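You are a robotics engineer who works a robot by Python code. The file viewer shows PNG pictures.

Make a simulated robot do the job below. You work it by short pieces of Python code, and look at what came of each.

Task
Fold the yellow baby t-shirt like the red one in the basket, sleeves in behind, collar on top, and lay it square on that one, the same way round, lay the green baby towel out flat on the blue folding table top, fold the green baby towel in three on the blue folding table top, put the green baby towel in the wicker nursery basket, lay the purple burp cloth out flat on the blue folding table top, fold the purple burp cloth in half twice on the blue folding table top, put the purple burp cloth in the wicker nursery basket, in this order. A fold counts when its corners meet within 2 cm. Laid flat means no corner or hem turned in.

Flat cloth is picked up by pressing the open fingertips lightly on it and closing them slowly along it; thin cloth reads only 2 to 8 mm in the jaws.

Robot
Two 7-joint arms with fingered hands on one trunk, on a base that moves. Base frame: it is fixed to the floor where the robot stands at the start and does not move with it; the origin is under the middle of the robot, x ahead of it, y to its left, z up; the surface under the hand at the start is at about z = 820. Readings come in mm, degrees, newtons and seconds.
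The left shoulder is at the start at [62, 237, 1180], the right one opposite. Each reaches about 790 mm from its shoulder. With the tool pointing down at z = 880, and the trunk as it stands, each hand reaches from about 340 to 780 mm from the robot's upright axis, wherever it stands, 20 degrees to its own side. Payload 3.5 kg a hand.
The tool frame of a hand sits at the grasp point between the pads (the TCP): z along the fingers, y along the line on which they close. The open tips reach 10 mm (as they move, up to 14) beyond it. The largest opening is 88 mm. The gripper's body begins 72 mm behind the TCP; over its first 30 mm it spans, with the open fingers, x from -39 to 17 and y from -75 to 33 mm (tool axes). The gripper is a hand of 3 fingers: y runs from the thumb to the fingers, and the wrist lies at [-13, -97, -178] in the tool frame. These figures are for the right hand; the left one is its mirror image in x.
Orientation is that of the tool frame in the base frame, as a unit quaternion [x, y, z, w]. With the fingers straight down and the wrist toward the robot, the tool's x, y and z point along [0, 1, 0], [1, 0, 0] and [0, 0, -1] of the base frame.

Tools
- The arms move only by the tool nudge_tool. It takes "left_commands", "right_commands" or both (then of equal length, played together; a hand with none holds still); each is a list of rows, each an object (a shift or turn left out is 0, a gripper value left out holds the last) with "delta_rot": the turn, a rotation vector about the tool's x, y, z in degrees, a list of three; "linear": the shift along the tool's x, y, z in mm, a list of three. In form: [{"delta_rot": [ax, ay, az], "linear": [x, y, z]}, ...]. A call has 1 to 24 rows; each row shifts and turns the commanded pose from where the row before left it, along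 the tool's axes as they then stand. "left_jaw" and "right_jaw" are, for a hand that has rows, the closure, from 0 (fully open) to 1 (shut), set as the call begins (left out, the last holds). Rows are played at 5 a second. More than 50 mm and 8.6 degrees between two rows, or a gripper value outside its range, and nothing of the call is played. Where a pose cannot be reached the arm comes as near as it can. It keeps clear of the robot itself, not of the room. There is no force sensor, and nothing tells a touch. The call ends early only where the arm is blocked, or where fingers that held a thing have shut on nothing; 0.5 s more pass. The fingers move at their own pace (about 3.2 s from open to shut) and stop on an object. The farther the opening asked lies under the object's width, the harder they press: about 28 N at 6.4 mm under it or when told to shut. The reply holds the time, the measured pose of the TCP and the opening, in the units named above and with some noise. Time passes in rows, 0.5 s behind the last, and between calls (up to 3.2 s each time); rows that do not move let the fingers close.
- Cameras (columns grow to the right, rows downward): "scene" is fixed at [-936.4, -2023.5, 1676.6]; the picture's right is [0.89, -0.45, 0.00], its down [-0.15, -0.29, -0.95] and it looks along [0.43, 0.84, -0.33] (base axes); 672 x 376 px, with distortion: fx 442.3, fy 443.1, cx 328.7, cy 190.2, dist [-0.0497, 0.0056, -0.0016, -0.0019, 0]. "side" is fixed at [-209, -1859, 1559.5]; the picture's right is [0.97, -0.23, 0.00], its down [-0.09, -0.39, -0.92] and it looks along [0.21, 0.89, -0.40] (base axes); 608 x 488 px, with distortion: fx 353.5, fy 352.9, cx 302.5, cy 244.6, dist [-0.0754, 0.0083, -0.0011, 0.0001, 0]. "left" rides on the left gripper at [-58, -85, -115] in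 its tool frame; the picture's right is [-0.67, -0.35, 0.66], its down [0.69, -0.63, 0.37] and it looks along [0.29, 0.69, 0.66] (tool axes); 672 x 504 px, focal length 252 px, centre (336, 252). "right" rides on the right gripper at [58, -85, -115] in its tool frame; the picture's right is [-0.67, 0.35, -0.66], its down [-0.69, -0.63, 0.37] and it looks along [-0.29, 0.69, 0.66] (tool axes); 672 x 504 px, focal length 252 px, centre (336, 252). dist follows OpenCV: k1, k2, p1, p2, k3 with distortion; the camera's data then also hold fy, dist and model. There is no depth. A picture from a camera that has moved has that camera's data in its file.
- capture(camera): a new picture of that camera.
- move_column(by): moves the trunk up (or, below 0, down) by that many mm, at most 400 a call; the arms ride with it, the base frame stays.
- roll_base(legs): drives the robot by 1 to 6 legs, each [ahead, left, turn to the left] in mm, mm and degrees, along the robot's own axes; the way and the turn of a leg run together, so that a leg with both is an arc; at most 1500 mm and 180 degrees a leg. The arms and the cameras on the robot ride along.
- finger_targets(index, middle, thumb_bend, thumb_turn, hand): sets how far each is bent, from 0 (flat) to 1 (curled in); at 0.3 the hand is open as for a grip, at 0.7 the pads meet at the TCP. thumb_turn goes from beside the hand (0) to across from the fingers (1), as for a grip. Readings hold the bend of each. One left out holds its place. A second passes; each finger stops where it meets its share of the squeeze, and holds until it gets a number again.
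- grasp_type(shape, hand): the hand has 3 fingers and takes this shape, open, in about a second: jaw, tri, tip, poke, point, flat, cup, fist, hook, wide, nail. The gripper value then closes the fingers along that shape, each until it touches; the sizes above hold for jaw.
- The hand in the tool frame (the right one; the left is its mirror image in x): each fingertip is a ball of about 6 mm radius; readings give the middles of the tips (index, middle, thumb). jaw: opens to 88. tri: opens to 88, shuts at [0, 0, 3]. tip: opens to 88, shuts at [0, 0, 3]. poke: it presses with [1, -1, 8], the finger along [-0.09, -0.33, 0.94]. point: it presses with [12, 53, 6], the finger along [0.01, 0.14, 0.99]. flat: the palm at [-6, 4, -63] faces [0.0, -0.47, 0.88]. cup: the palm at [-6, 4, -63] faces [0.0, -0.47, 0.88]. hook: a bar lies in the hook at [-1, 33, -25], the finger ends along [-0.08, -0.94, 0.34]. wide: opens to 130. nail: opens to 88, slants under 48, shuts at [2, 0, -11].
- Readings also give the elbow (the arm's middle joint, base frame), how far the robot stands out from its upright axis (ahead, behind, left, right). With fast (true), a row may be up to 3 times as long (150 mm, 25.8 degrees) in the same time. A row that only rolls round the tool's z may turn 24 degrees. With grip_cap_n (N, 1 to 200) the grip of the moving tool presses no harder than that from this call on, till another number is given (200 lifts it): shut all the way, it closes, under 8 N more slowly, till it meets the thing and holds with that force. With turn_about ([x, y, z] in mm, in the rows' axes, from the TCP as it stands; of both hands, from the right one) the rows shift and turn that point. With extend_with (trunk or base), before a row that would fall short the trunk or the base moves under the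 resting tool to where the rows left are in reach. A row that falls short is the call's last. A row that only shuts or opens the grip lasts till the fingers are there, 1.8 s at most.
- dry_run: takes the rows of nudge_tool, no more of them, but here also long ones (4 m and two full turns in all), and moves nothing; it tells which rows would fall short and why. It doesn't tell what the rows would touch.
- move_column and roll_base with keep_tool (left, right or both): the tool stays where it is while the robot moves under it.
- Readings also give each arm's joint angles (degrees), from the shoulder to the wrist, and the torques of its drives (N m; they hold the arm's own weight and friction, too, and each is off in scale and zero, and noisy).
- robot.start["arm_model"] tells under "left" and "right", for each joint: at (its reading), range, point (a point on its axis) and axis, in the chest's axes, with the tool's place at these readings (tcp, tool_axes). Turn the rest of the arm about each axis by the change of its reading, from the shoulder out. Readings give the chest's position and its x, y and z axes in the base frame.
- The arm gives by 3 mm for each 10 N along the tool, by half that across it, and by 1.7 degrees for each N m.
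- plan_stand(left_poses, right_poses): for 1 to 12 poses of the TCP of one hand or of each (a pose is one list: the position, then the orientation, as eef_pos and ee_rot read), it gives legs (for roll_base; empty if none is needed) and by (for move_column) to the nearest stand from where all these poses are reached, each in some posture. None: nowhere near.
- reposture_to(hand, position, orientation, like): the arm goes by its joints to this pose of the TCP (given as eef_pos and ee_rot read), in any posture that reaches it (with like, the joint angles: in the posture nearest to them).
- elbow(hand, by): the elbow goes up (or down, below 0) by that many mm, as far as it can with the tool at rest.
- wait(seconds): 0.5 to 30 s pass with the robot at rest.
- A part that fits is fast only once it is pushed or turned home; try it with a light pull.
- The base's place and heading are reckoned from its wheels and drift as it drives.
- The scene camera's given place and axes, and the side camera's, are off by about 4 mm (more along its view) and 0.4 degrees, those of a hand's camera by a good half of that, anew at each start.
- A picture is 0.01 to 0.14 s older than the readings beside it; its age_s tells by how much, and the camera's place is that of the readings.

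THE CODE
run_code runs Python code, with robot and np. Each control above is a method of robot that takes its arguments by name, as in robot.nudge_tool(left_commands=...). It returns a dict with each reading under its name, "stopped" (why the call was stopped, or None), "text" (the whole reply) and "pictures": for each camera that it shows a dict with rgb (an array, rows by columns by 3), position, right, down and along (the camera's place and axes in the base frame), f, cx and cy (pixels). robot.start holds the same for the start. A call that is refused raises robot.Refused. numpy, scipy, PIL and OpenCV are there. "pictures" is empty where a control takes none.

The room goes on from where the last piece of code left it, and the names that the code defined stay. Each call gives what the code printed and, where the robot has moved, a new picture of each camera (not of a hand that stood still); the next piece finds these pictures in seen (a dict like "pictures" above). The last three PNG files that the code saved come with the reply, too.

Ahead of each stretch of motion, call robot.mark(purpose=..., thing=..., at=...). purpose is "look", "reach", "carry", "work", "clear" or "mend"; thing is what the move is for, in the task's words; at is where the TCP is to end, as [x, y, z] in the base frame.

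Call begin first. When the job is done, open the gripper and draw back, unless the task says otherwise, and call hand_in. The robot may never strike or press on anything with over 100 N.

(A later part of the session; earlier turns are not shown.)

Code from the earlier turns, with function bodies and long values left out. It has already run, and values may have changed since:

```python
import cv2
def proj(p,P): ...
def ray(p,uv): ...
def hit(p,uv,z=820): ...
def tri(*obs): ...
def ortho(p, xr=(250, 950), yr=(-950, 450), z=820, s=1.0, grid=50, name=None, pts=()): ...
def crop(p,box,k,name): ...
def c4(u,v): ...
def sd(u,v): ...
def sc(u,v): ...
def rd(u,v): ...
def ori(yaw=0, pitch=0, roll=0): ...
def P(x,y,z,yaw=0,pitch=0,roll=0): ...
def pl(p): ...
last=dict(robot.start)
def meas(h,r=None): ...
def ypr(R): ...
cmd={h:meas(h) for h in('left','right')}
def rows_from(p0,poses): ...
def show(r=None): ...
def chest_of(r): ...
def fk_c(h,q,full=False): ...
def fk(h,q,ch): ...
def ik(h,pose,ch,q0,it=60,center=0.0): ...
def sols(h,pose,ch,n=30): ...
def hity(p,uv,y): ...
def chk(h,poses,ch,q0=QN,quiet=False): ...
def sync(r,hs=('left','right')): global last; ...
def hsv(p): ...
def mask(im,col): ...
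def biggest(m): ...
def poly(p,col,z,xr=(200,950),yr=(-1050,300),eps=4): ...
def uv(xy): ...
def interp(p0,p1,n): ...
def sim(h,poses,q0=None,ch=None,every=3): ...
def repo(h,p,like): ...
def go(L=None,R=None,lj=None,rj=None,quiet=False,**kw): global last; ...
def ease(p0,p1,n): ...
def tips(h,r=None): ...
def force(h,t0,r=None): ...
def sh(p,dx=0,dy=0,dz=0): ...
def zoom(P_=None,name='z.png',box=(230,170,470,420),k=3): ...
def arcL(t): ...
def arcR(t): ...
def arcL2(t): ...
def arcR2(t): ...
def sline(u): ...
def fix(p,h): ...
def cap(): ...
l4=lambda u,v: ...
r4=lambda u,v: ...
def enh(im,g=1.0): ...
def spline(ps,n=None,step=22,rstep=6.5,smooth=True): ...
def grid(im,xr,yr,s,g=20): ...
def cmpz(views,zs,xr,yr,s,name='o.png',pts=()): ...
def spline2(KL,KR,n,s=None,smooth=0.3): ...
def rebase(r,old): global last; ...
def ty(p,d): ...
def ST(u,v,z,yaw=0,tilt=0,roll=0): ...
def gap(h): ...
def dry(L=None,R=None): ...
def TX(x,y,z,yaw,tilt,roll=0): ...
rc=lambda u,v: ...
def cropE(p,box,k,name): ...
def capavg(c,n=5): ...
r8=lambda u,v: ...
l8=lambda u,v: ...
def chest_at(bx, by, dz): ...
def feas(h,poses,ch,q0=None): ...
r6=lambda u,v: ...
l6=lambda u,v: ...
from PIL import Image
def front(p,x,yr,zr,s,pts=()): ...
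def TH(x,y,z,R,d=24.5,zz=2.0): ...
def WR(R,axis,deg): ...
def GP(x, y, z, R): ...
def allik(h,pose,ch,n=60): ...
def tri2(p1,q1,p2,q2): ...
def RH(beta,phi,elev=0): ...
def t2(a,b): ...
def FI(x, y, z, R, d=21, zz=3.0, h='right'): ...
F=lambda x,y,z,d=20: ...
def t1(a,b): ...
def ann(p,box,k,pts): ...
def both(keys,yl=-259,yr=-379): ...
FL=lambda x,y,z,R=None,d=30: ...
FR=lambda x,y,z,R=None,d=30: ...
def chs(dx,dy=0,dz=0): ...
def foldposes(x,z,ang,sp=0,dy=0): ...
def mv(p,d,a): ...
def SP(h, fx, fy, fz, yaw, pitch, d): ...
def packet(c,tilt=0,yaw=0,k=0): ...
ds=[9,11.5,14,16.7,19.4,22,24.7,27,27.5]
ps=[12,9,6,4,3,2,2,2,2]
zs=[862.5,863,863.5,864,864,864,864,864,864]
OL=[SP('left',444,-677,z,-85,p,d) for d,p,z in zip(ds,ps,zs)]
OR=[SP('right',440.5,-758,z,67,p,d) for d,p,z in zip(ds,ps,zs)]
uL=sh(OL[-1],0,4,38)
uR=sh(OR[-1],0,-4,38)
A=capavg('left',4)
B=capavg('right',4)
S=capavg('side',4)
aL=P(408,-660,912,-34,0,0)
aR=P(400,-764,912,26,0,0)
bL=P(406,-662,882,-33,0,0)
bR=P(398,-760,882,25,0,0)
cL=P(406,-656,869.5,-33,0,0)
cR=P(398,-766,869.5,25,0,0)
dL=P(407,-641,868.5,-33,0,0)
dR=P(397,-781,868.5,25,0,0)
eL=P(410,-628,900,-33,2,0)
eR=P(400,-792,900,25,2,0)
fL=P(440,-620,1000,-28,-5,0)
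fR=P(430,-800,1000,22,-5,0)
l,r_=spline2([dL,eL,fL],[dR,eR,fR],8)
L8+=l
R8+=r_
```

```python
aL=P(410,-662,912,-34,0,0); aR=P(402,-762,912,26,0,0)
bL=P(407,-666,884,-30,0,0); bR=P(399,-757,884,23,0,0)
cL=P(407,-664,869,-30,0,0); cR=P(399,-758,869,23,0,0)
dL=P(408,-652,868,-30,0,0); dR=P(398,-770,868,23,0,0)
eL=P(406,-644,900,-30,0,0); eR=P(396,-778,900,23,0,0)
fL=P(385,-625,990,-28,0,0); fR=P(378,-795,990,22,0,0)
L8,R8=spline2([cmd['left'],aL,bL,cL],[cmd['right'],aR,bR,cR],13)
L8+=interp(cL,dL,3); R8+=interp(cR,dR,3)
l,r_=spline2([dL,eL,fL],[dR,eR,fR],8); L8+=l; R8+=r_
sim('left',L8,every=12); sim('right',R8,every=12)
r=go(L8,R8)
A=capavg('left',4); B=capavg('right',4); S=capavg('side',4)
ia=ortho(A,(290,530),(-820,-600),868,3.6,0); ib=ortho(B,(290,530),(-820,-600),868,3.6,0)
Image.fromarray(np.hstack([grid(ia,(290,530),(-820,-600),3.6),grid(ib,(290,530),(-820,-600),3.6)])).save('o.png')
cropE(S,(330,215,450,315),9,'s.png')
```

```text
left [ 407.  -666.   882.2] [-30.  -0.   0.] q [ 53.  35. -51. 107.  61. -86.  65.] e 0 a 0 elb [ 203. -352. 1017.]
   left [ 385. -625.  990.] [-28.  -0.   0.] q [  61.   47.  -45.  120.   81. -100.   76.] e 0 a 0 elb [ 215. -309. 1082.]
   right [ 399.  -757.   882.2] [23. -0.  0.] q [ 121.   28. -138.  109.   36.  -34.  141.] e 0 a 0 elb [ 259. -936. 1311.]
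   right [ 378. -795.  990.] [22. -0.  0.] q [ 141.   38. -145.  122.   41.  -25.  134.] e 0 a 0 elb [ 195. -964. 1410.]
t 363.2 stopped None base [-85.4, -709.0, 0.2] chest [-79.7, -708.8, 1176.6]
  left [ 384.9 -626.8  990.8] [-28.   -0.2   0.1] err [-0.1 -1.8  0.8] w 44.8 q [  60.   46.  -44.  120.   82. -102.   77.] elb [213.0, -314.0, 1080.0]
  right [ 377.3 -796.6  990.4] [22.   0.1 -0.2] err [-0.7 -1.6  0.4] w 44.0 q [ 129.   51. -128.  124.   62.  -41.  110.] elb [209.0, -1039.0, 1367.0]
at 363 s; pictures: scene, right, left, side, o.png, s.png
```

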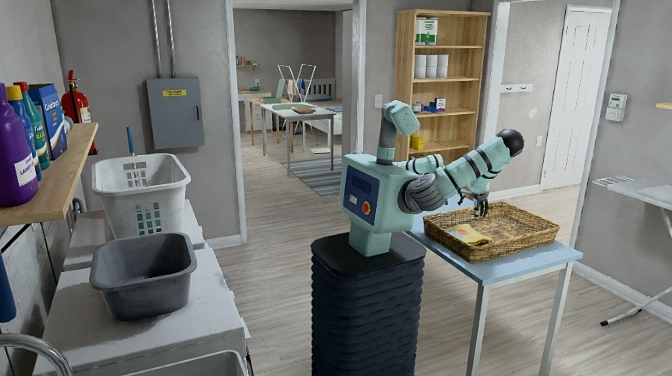

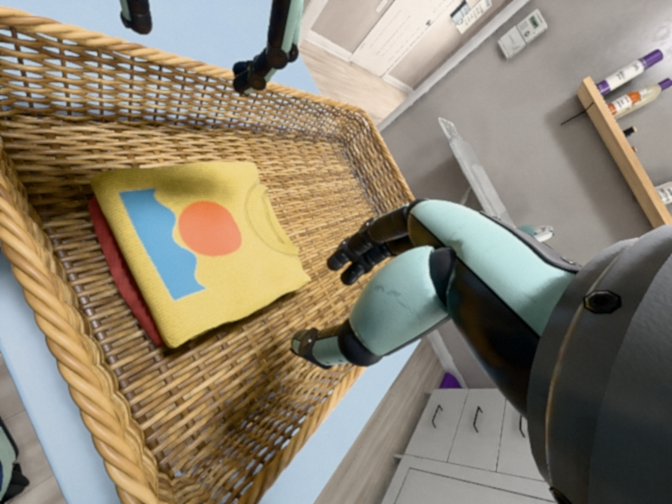

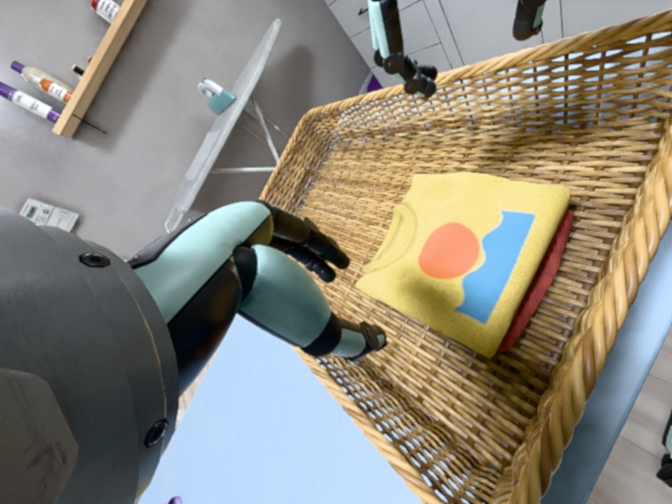

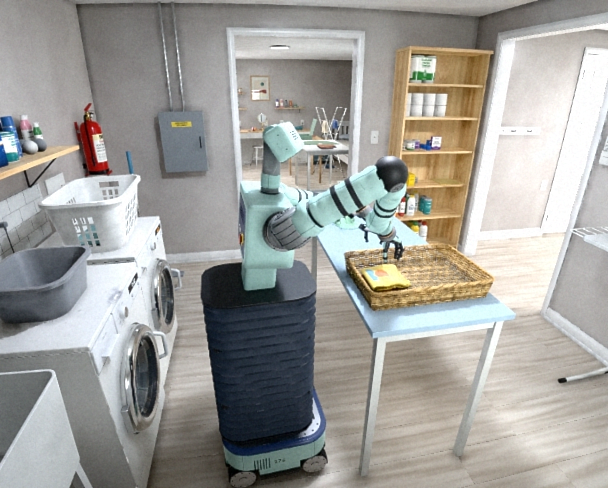

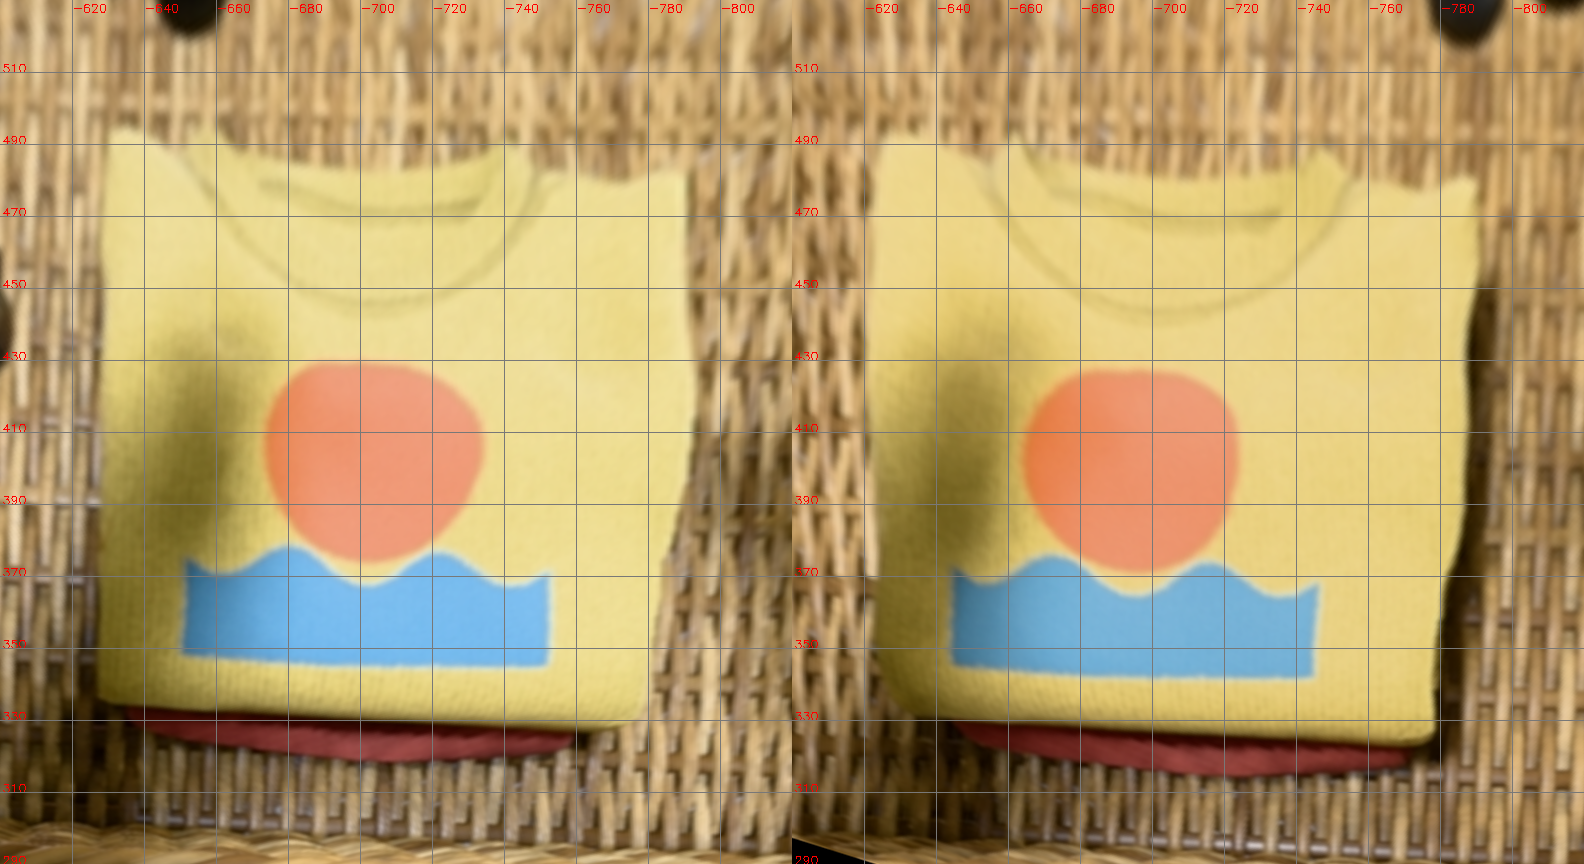

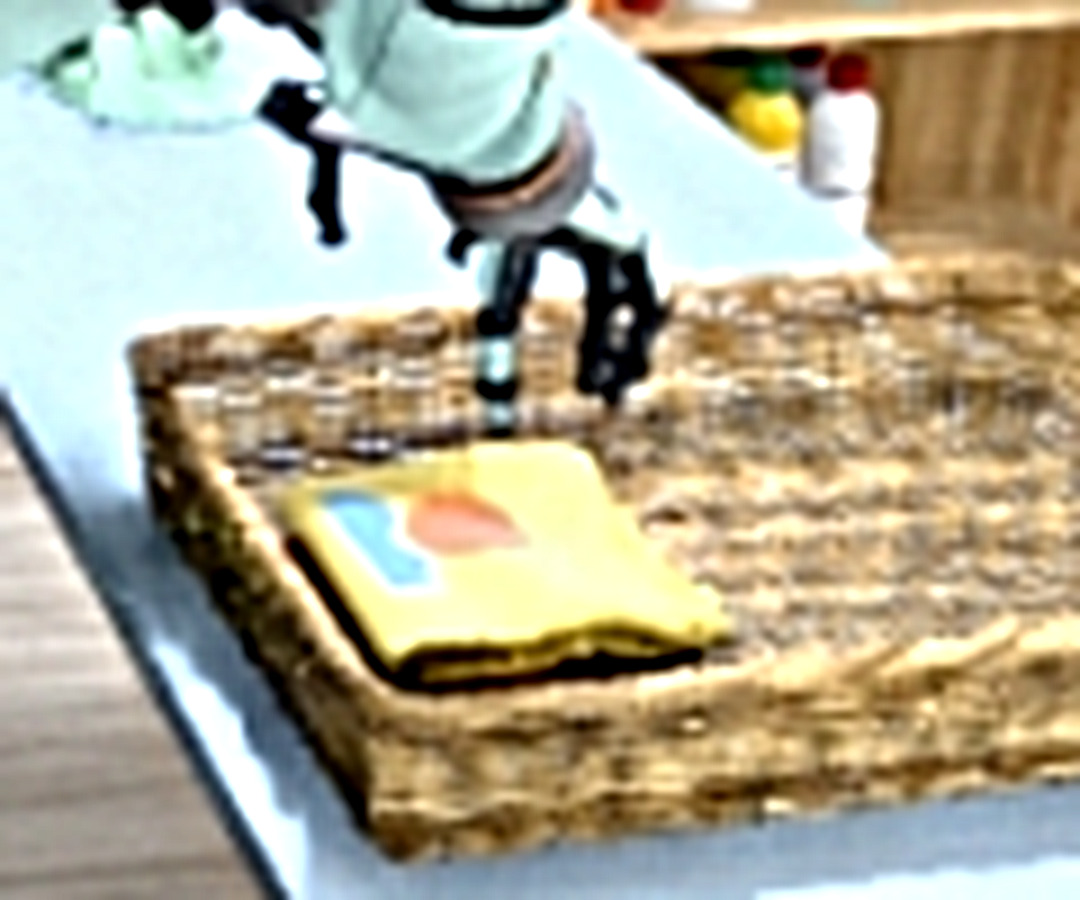

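```python
YA,YB=A,B
robot.mark(purpose='reach',thing='green baby towel',at=[385,45,990])
old=last
r=robot.roll_base(legs=[[0,670,0]]); print(r['stopped']); rebase(r,old); show()
A=capavg('left',5); B=capavg('right',5); S=capavg('side',5); C=capavg('scene',5)
Image.fromarray(A['rgb']).resize((1344,1008),Image.LANCZOS).save('a.png')
Image.fromarray(B['rgb']).resize((1344,1008),Image.LANCZOS).save('b.png')
xr=(360,880); yr=(-180,230)
ia=ortho(A,xr,yr,830,2,0); ib=ortho(B,xr,yr,830,2,0)
Image.fromarray(np.hstack([grid(ia,xr,yr,2,50),grid(ib,xr,yr,2,50)])).save('o.png')
```

```text
None
t 367.1 stopped None base [-85.2, -17.1, -0.4] chest [-80.2, -16.0, 1176.6]
  left [384.6  66.  990.9] [-28.   -0.4   0.1] err [-0.1 -1.8  0.8] w 44.8 q [  60.   46.  -44.  120.   82. -102.   77.] elb [212.0, 381.0, 1080.0]
  right [ 376.  -103.2  989.9] [22.   0.2  0.1] err [-0.7 -1.6  0.4] w 44.0 q [ 129.   51. -128.  124.   62.  -41.  110.] elb [208.0, -345.0, 1366.0]
at 367 s; pictures: scene, right, left, side, a.png, b.png, o.png
```

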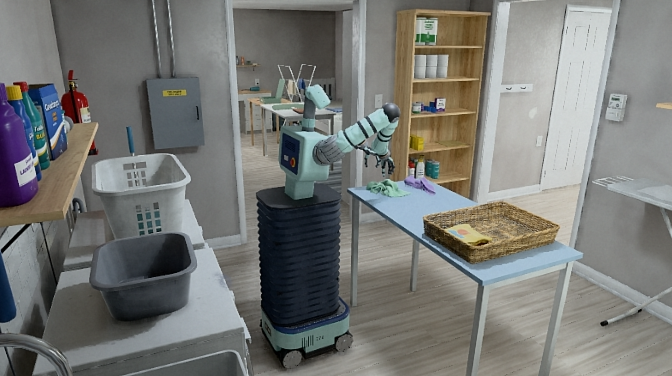

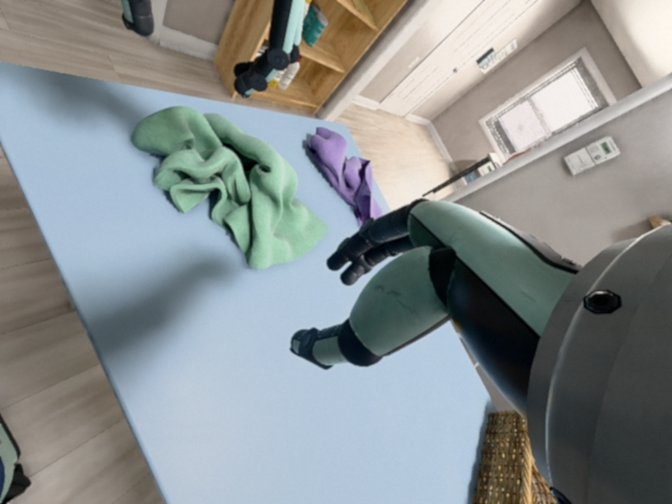

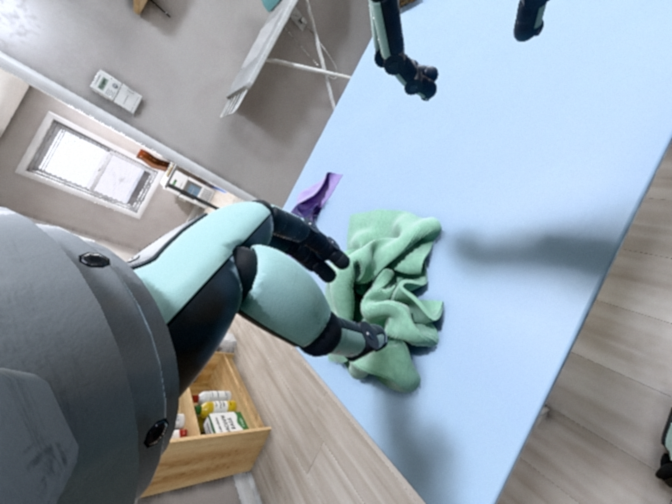

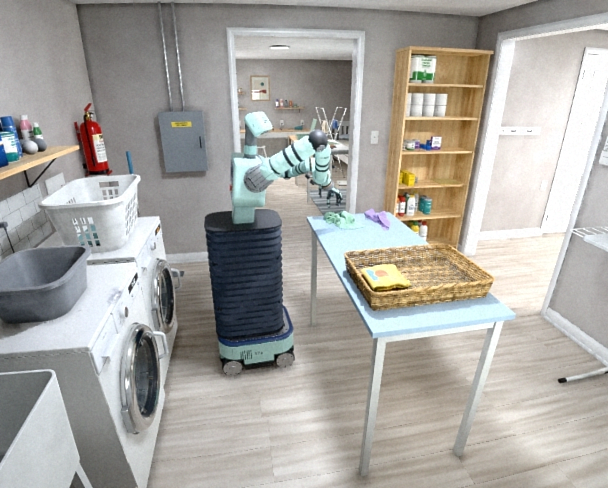

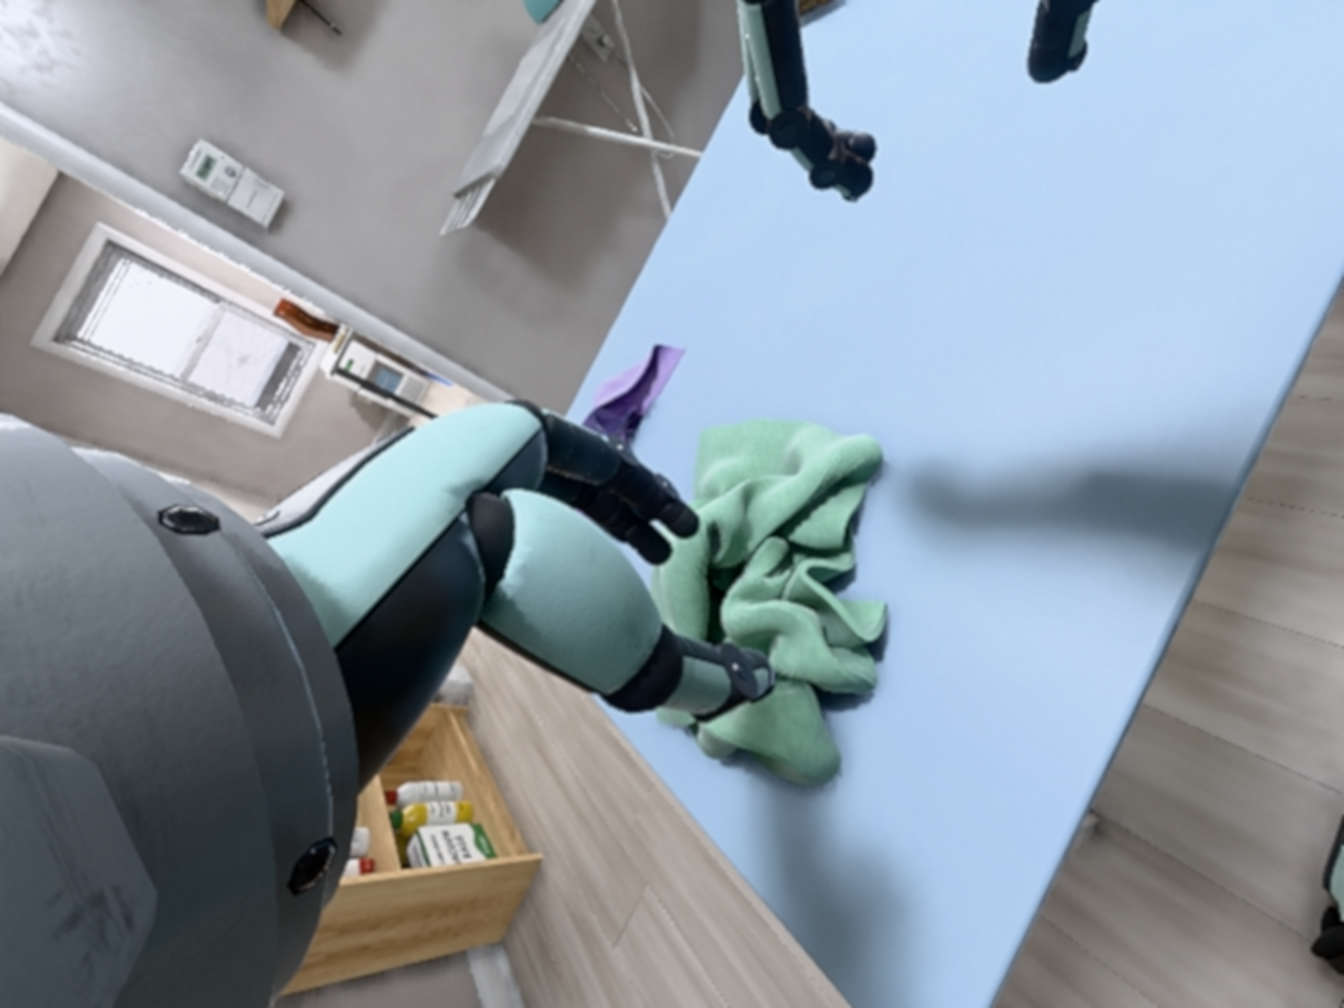

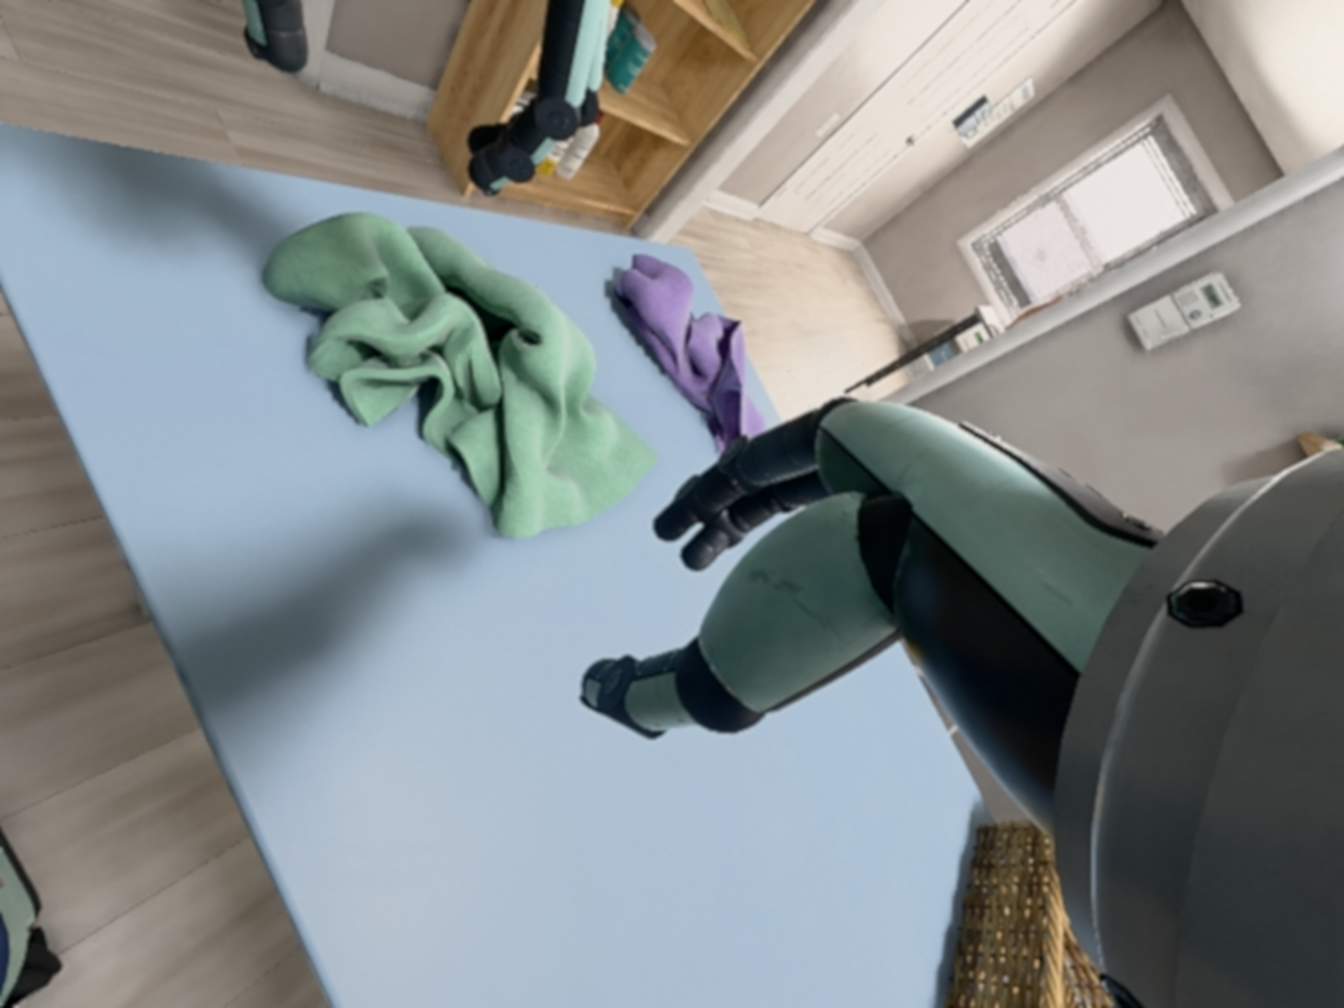

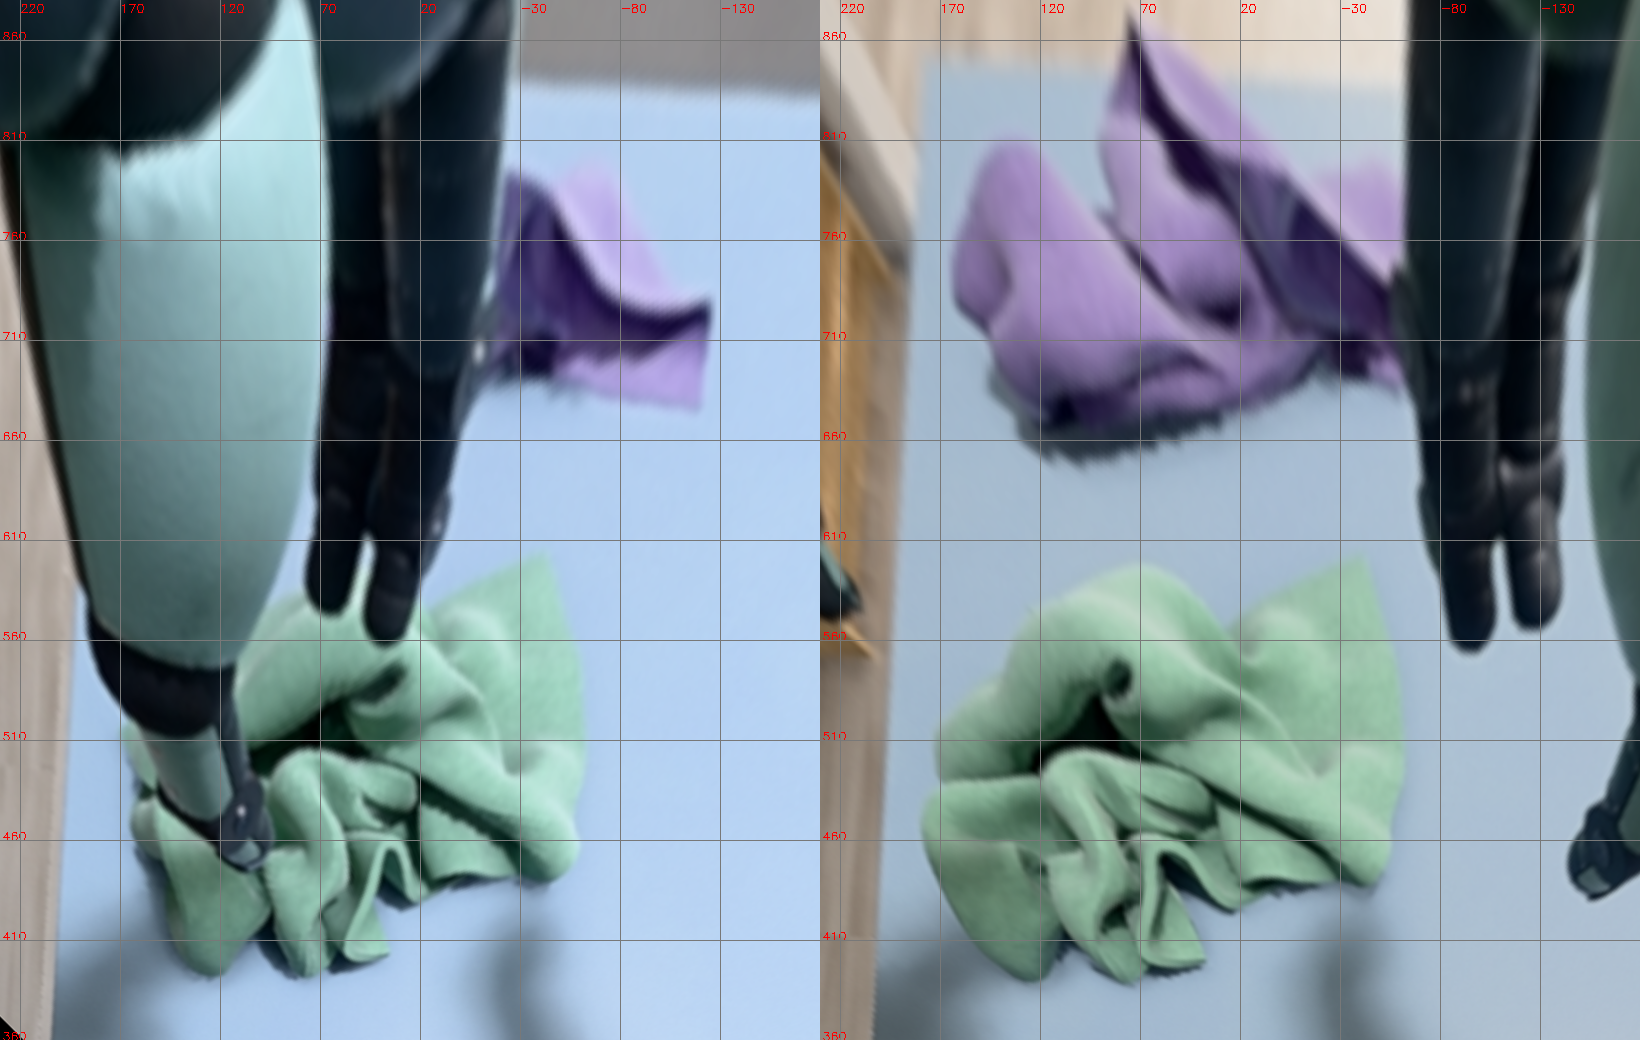

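```python
A=capavg('left',12); B=capavg('right',12)
def cropG(p,box,k,name,g=1.0,amt=1.2):
    im=np.array(Image.fromarray(p['rgb']).crop(box).resize(((box[2]-box[0])*k,(box[3]-box[1])*k),Image.BICUBIC)).astype(np.float32)
    b=cv2.GaussianBlur(im,(0,0),1.3*k); im=np.clip(im+amt*(im-b),0,255); im=(255*(im/255)**g).astype(np.uint8).copy()
    for u in range(int(np.ceil(box[0]/20))*20,box[2],20):
        c=int((u-box[0]+0.5)*k); cv2.line(im,(c,0),(c,10),(255,0,0),1); cv2.putText(im,str(u),(c-14,24),0,0.45,(255,0,0),1)
    for v in range(int(np.ceil(box[1]/20))*20,box[3],20):
        c=int((v-box[1]+0.5)*k); cv2.line(im,(0,c),(10,c),(255,0,0),1); cv2.putText(im,str(v),(12,c+4),0,0.45,(255,0,0),1)
    if name: Image.fromarray(im).save(name)
    return im
cropG(A,(310,195,460,400),6,'a.png',0.9); cropG(B,(120,95,340,280),6,'b.png',0.9)
```

```text
at 367 s; pictures: a.png, b.png
```

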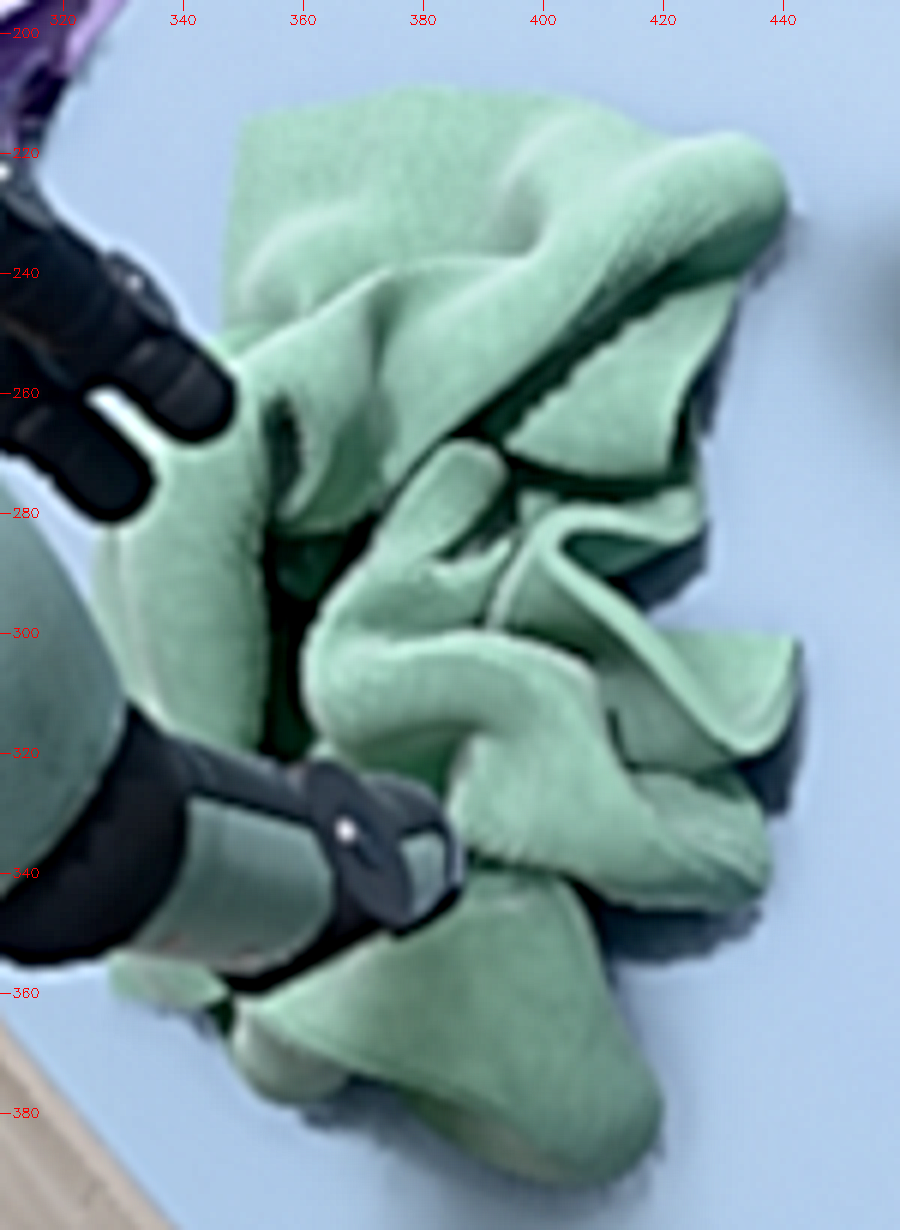

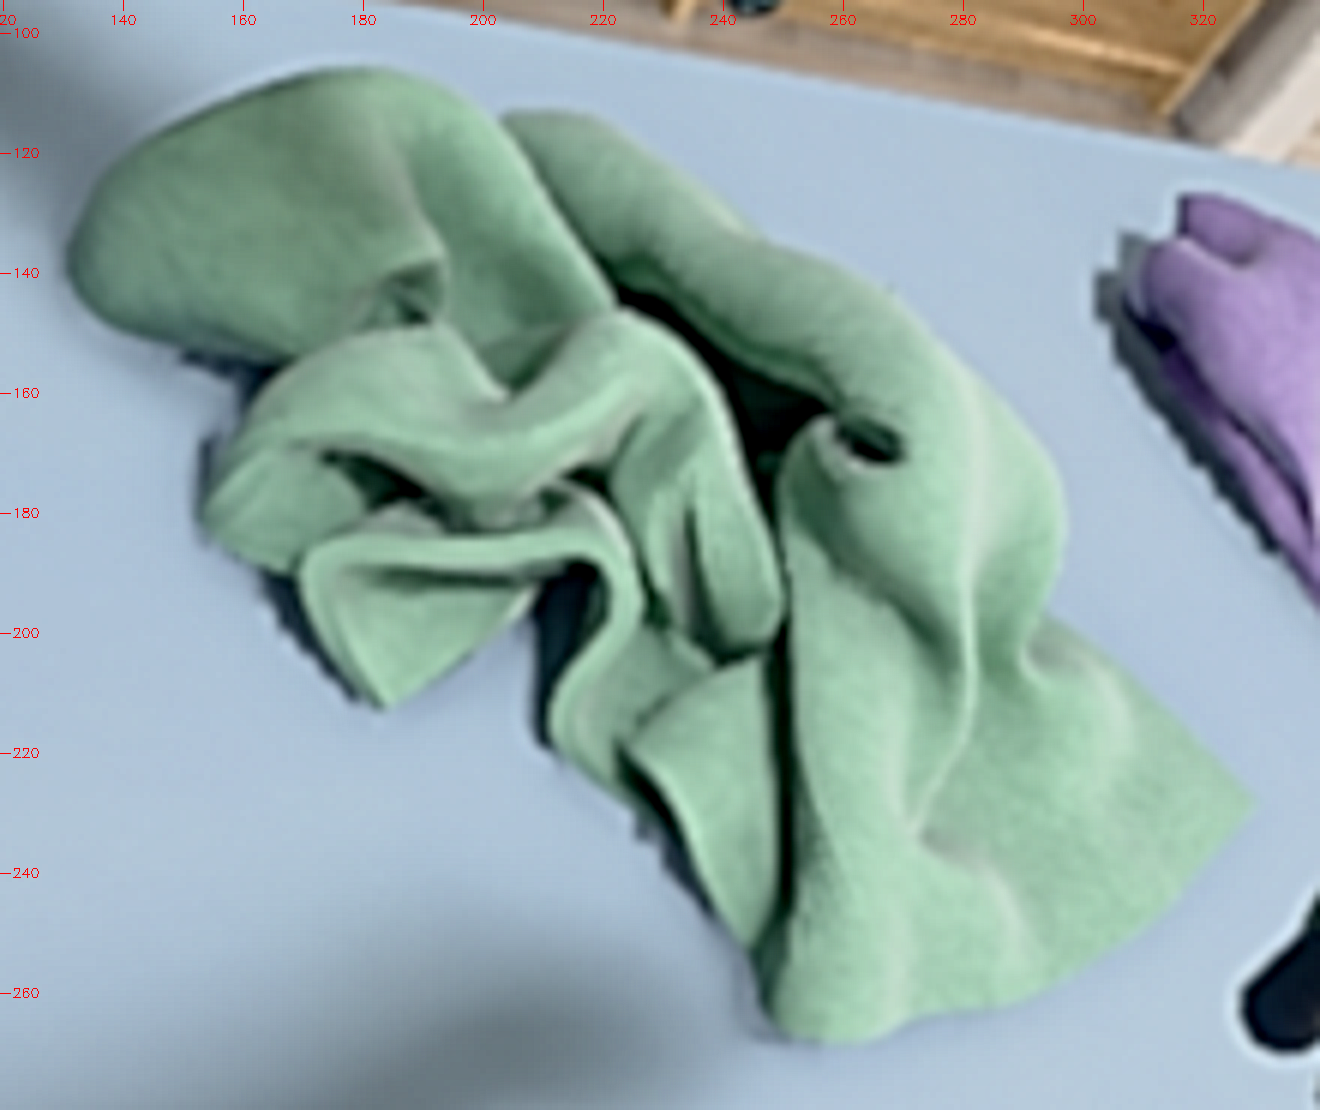

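```python
pp={'c1':((350.5,214.5),(328.5,228)),'c2':((442.5,301),(184,212.5)),'bend':((435,320),(170.5,188)),'crest':((403,280),(219,185)),'low':((426,281),(211.5,215)),
    'ztip':((421,273),(223,219)),'zin':((432,242),(245,252)),'nose':((440,228),(252,266)),'c2 other edge':((420,300),(207,194))}
for k,(a,b) in pp.items(): print(k,t1(a,b))
print(hit(A,np.array([350.5,214.5]),822),hit(B,np.array([328.5,228]),822))
print(hit(A,np.array([381,209]),822),hit(B,np.array([297,257]),822),hit(A,np.array([347,246]),822),hit(B,np.array([296,199]),822))
# table edges as now seen
print('near',hit(A,np.array([672,143]),820),hit(A,np.array([497,503]),820),hit(B,np.array([163,503]),820),hit(B,np.array([0,143]),820))
print('left',hit(A,np.array([427,503]),820),hit(B,np.array([0,62]),820),hit(B,np.array([345,123]),820))
print('far',hit(A,np.array([284,207]),820),hit(A,np.array([372,40]),820))
```

```text
c1 (array([598. , -41.2, 833.8]), array([0.3, 0.3]))
c2 (array([400.2,  35.8, 834.1]), array([1.2, 1.2]))
bend (array([393.1,  57.5, 849.8]), array([0.9, 0.9]))
crest (array([421.7,  35. , 885.4]), array([1.6, 1.6]))
low (array([421.7,  22.7, 843.1]), array([1.2, 1.2]))
ztip (array([432.5,  15.6, 841.2]), array([1., 1.]))
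zin (array([443.3, -27.2, 828.7]), array([0.5, 0.5]))
nose (array([441. , -46.6, 829.8]), array([0.1, 0.1]))
c2 other edge (array([420.8,  44.5, 849.5]), array([3.2, 3.2]))
[612.1 -45.5 822. ] [611.5 -39.4 822. ]
[551.4 -63.6 822. ] [516.7 -60.5 822. ] [586.1   9.5 822. ] [575.8  25.5 822. ]
near [ 286.8 -157.7  820. ] [306.2 166.8 820. ] [ 281.5 -183.6  820. ] [301.7 132.  820. ]
left [348.9 209.7 820. ] [327.9 215.5 820. ] [874.4 190.5 820. ]
far [852.8 -33.9 820. ] [ 826.6 -511.   820. ]
at 367 s; pictures: none, as the robot has not moved
```

```python
ch0=chest_of(last)
def chs(dx,dy=0,dz=0): return (ch0[0]+np.array([dx,dy,dz]),ch0[1])
for dx,dy in((90,0),(110,0),(110,80),(130,-40)):
    print('base',-85+dx,-17+dy)
    st=sh(cmd['right'],dx,dy,0)
    path=spline([st,P(570,-50,900,75,5,0),P(588,-33,830,100,0,0)],14)
    q=sim('right',path,None,chs(dx,dy),14)
    path=spline([P(588,-33,830,100,0,0),P(580,-80,900,85,0,0),P(470,-330,950,30,10,0)],14)
    q=sim('right',path,q,chs(dx,dy),14)
```

```text
base 5 -17
   right [588. -33. 830.] [100.  -0.   0.] q [  87.    5. -143.   12.   -6.   81.   56.] e 1 a 0 elb [ 349. -187. 1098.]
   right [ 470. -330.  950.] [30. 10.  0.] q [ 117.   91. -141.  118.   27.   -6.   76.] e 0 a 0 elb [ 177. -511. 1295.]
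base 25 -17
   right [588. -33. 830.] [100.  -0.   0.] q [  97.   12. -145.   38.    6.   65.   55.] e 0 a 0 elb [ 385. -203. 1159.]
   right [ 470. -330.  950.] [30. 10.  0.] q [ 115.   96. -139.  122.   37.   -9.   65.] e 0 a 0 elb [ 176. -521. 1288.]
base 25 63
   right [588. -33. 830.] [100.  -0.   0.] q [  97.   22. -145.   46.    5.   65.   47.] e 0 a 0 elb [ 390. -174. 1177.]
   right [ 470. -330.  950.] [30. 10.  0.] q [ 119.  102. -145.  111.  -30.   11.  115.] e 0 a 0 elb [ 142. -452. 1281.]
base 45 -57
   right [588. -33. 830.] [100.  -0.   0.] q [ 100.    9. -145.   44.   11.   58.   58.] e 0 a 0 elb [ 403. -222. 1173.]
   right [ 470. -330.  950.] [30. 10.  0.] q [ 103.   97. -123.  131.   34.  -21.   74.] e 0 a 0 elb [ 196. -566. 1273.]
at 367 s; pictures: none, as the robot has not moved
```

```python
robot.mark(purpose='reach',thing='green baby towel, flat corner',at=[588,-33,830])
old=last
r=robot.roll_base(legs=[[115,45,0]]); print(r['stopped']); rebase(r,old); show()
hR=P(586,-34,872,94,0,0); hL=P(440,115,955,-38,5,0)
L9,R9=spline2([cmd['left'],P(470,113,972,-33,2,0),hL],[cmd['right'],P(555,-48,935,62,0,0),hR],13)
sim('left',L9,every=13); sim('right',R9,every=4)
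r=go(L9,R9,lj=0.6,rj=0.62)
A=capavg('left',8); B=capavg('right',8)
Image.fromarray(A['rgb']).resize((1344,1008),Image.LANCZOS).save('a.png')
Image.fromarray(B['rgb']).resize((1344,1008),Image.LANCZOS).save('b.png')
xr=(500,660); yr=(-110,50)
ia=ortho(A,xr,yr,823,5,0); ib=ortho(B,xr,yr,823,5,0)
Image.fromarray(np.hstack([grid(ia,xr,yr,5,20),grid(ib,xr,yr,5,20)])).save('o.png')
```

```text
None
t 368.9 stopped None base [27.9, 31.3, 0.1] chest [36.4, 31.7, 1176.5]
  left [500.1 116.  990.7] [-27.7  -0.3   0. ] err [-0.1 -1.8  0.8] w 44.8 q [  60.   46.  -44.  121.   82. -102.   77.] elb [326.0, 428.0, 1080.0]
  right [492.6 -53.1 990.2] [22.3  0.2 -0. ] err [-0.7 -1.6  0.4] w 44.0 q [ 129.   51. -128.  124.   62.  -41.  110.] elb [325.9, -298.0, 1366.0]
   left [440. 115. 955.] [-38.   5.   0.] q [ 47.  49. -43. 133.  70. -92.  67.] e 0 a 0 elb [ 282.  457. 1037.]
   right [528.3 -50.5 964.7] [42.6  0.   0.1] q [ 126.   47. -135.  110.   58.  -13.   80.] e 0 a 0 elb [ 343. -282. 1350.]
   right [561.4 -46.8 925.5] [67.6 -0.   0. ] q [ 121.   36. -144.   90.   32.   22.   71.] e 0 a 0 elb [ 370. -236. 1318.]
   right [582.8 -36.5 881.3] [89.8 -0.   0. ] q [ 110.   27. -145.   67.   15.   48.   58.] e 0 a 0 elb [ 393. -207. 1250.]
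   right [586. -34. 872.] [94. -0.  0.] q [ 107.   25. -145.   61.   11.   54.   56.] e 0 a 0 elb [ 396. -201. 1233.]
t 372.0 stopped None base [27.7, 31.2, 0.1] chest [35.9, 31.6, 1177.6]
  left [439.8 112.9 956.2] [-37.7   4.6   0.2] err [-0.2 -2.1  1.2] w 35.5 q [ 48.  49. -43. 133.  71. -93.  68.] elb [283.0, 454.0, 1042.0]
  right [585.7 -35.4 872.7] [94.1  0.1 -0.1] err [-0.3 -1.4  0.7] w 32.5 q [ 105.   29. -136.   63.   -1.   51.   63.] elb [394.0, -224.0, 1230.0]
at 372 s; pictures: scene, right, left, side, a.png, b.png, o.png
```

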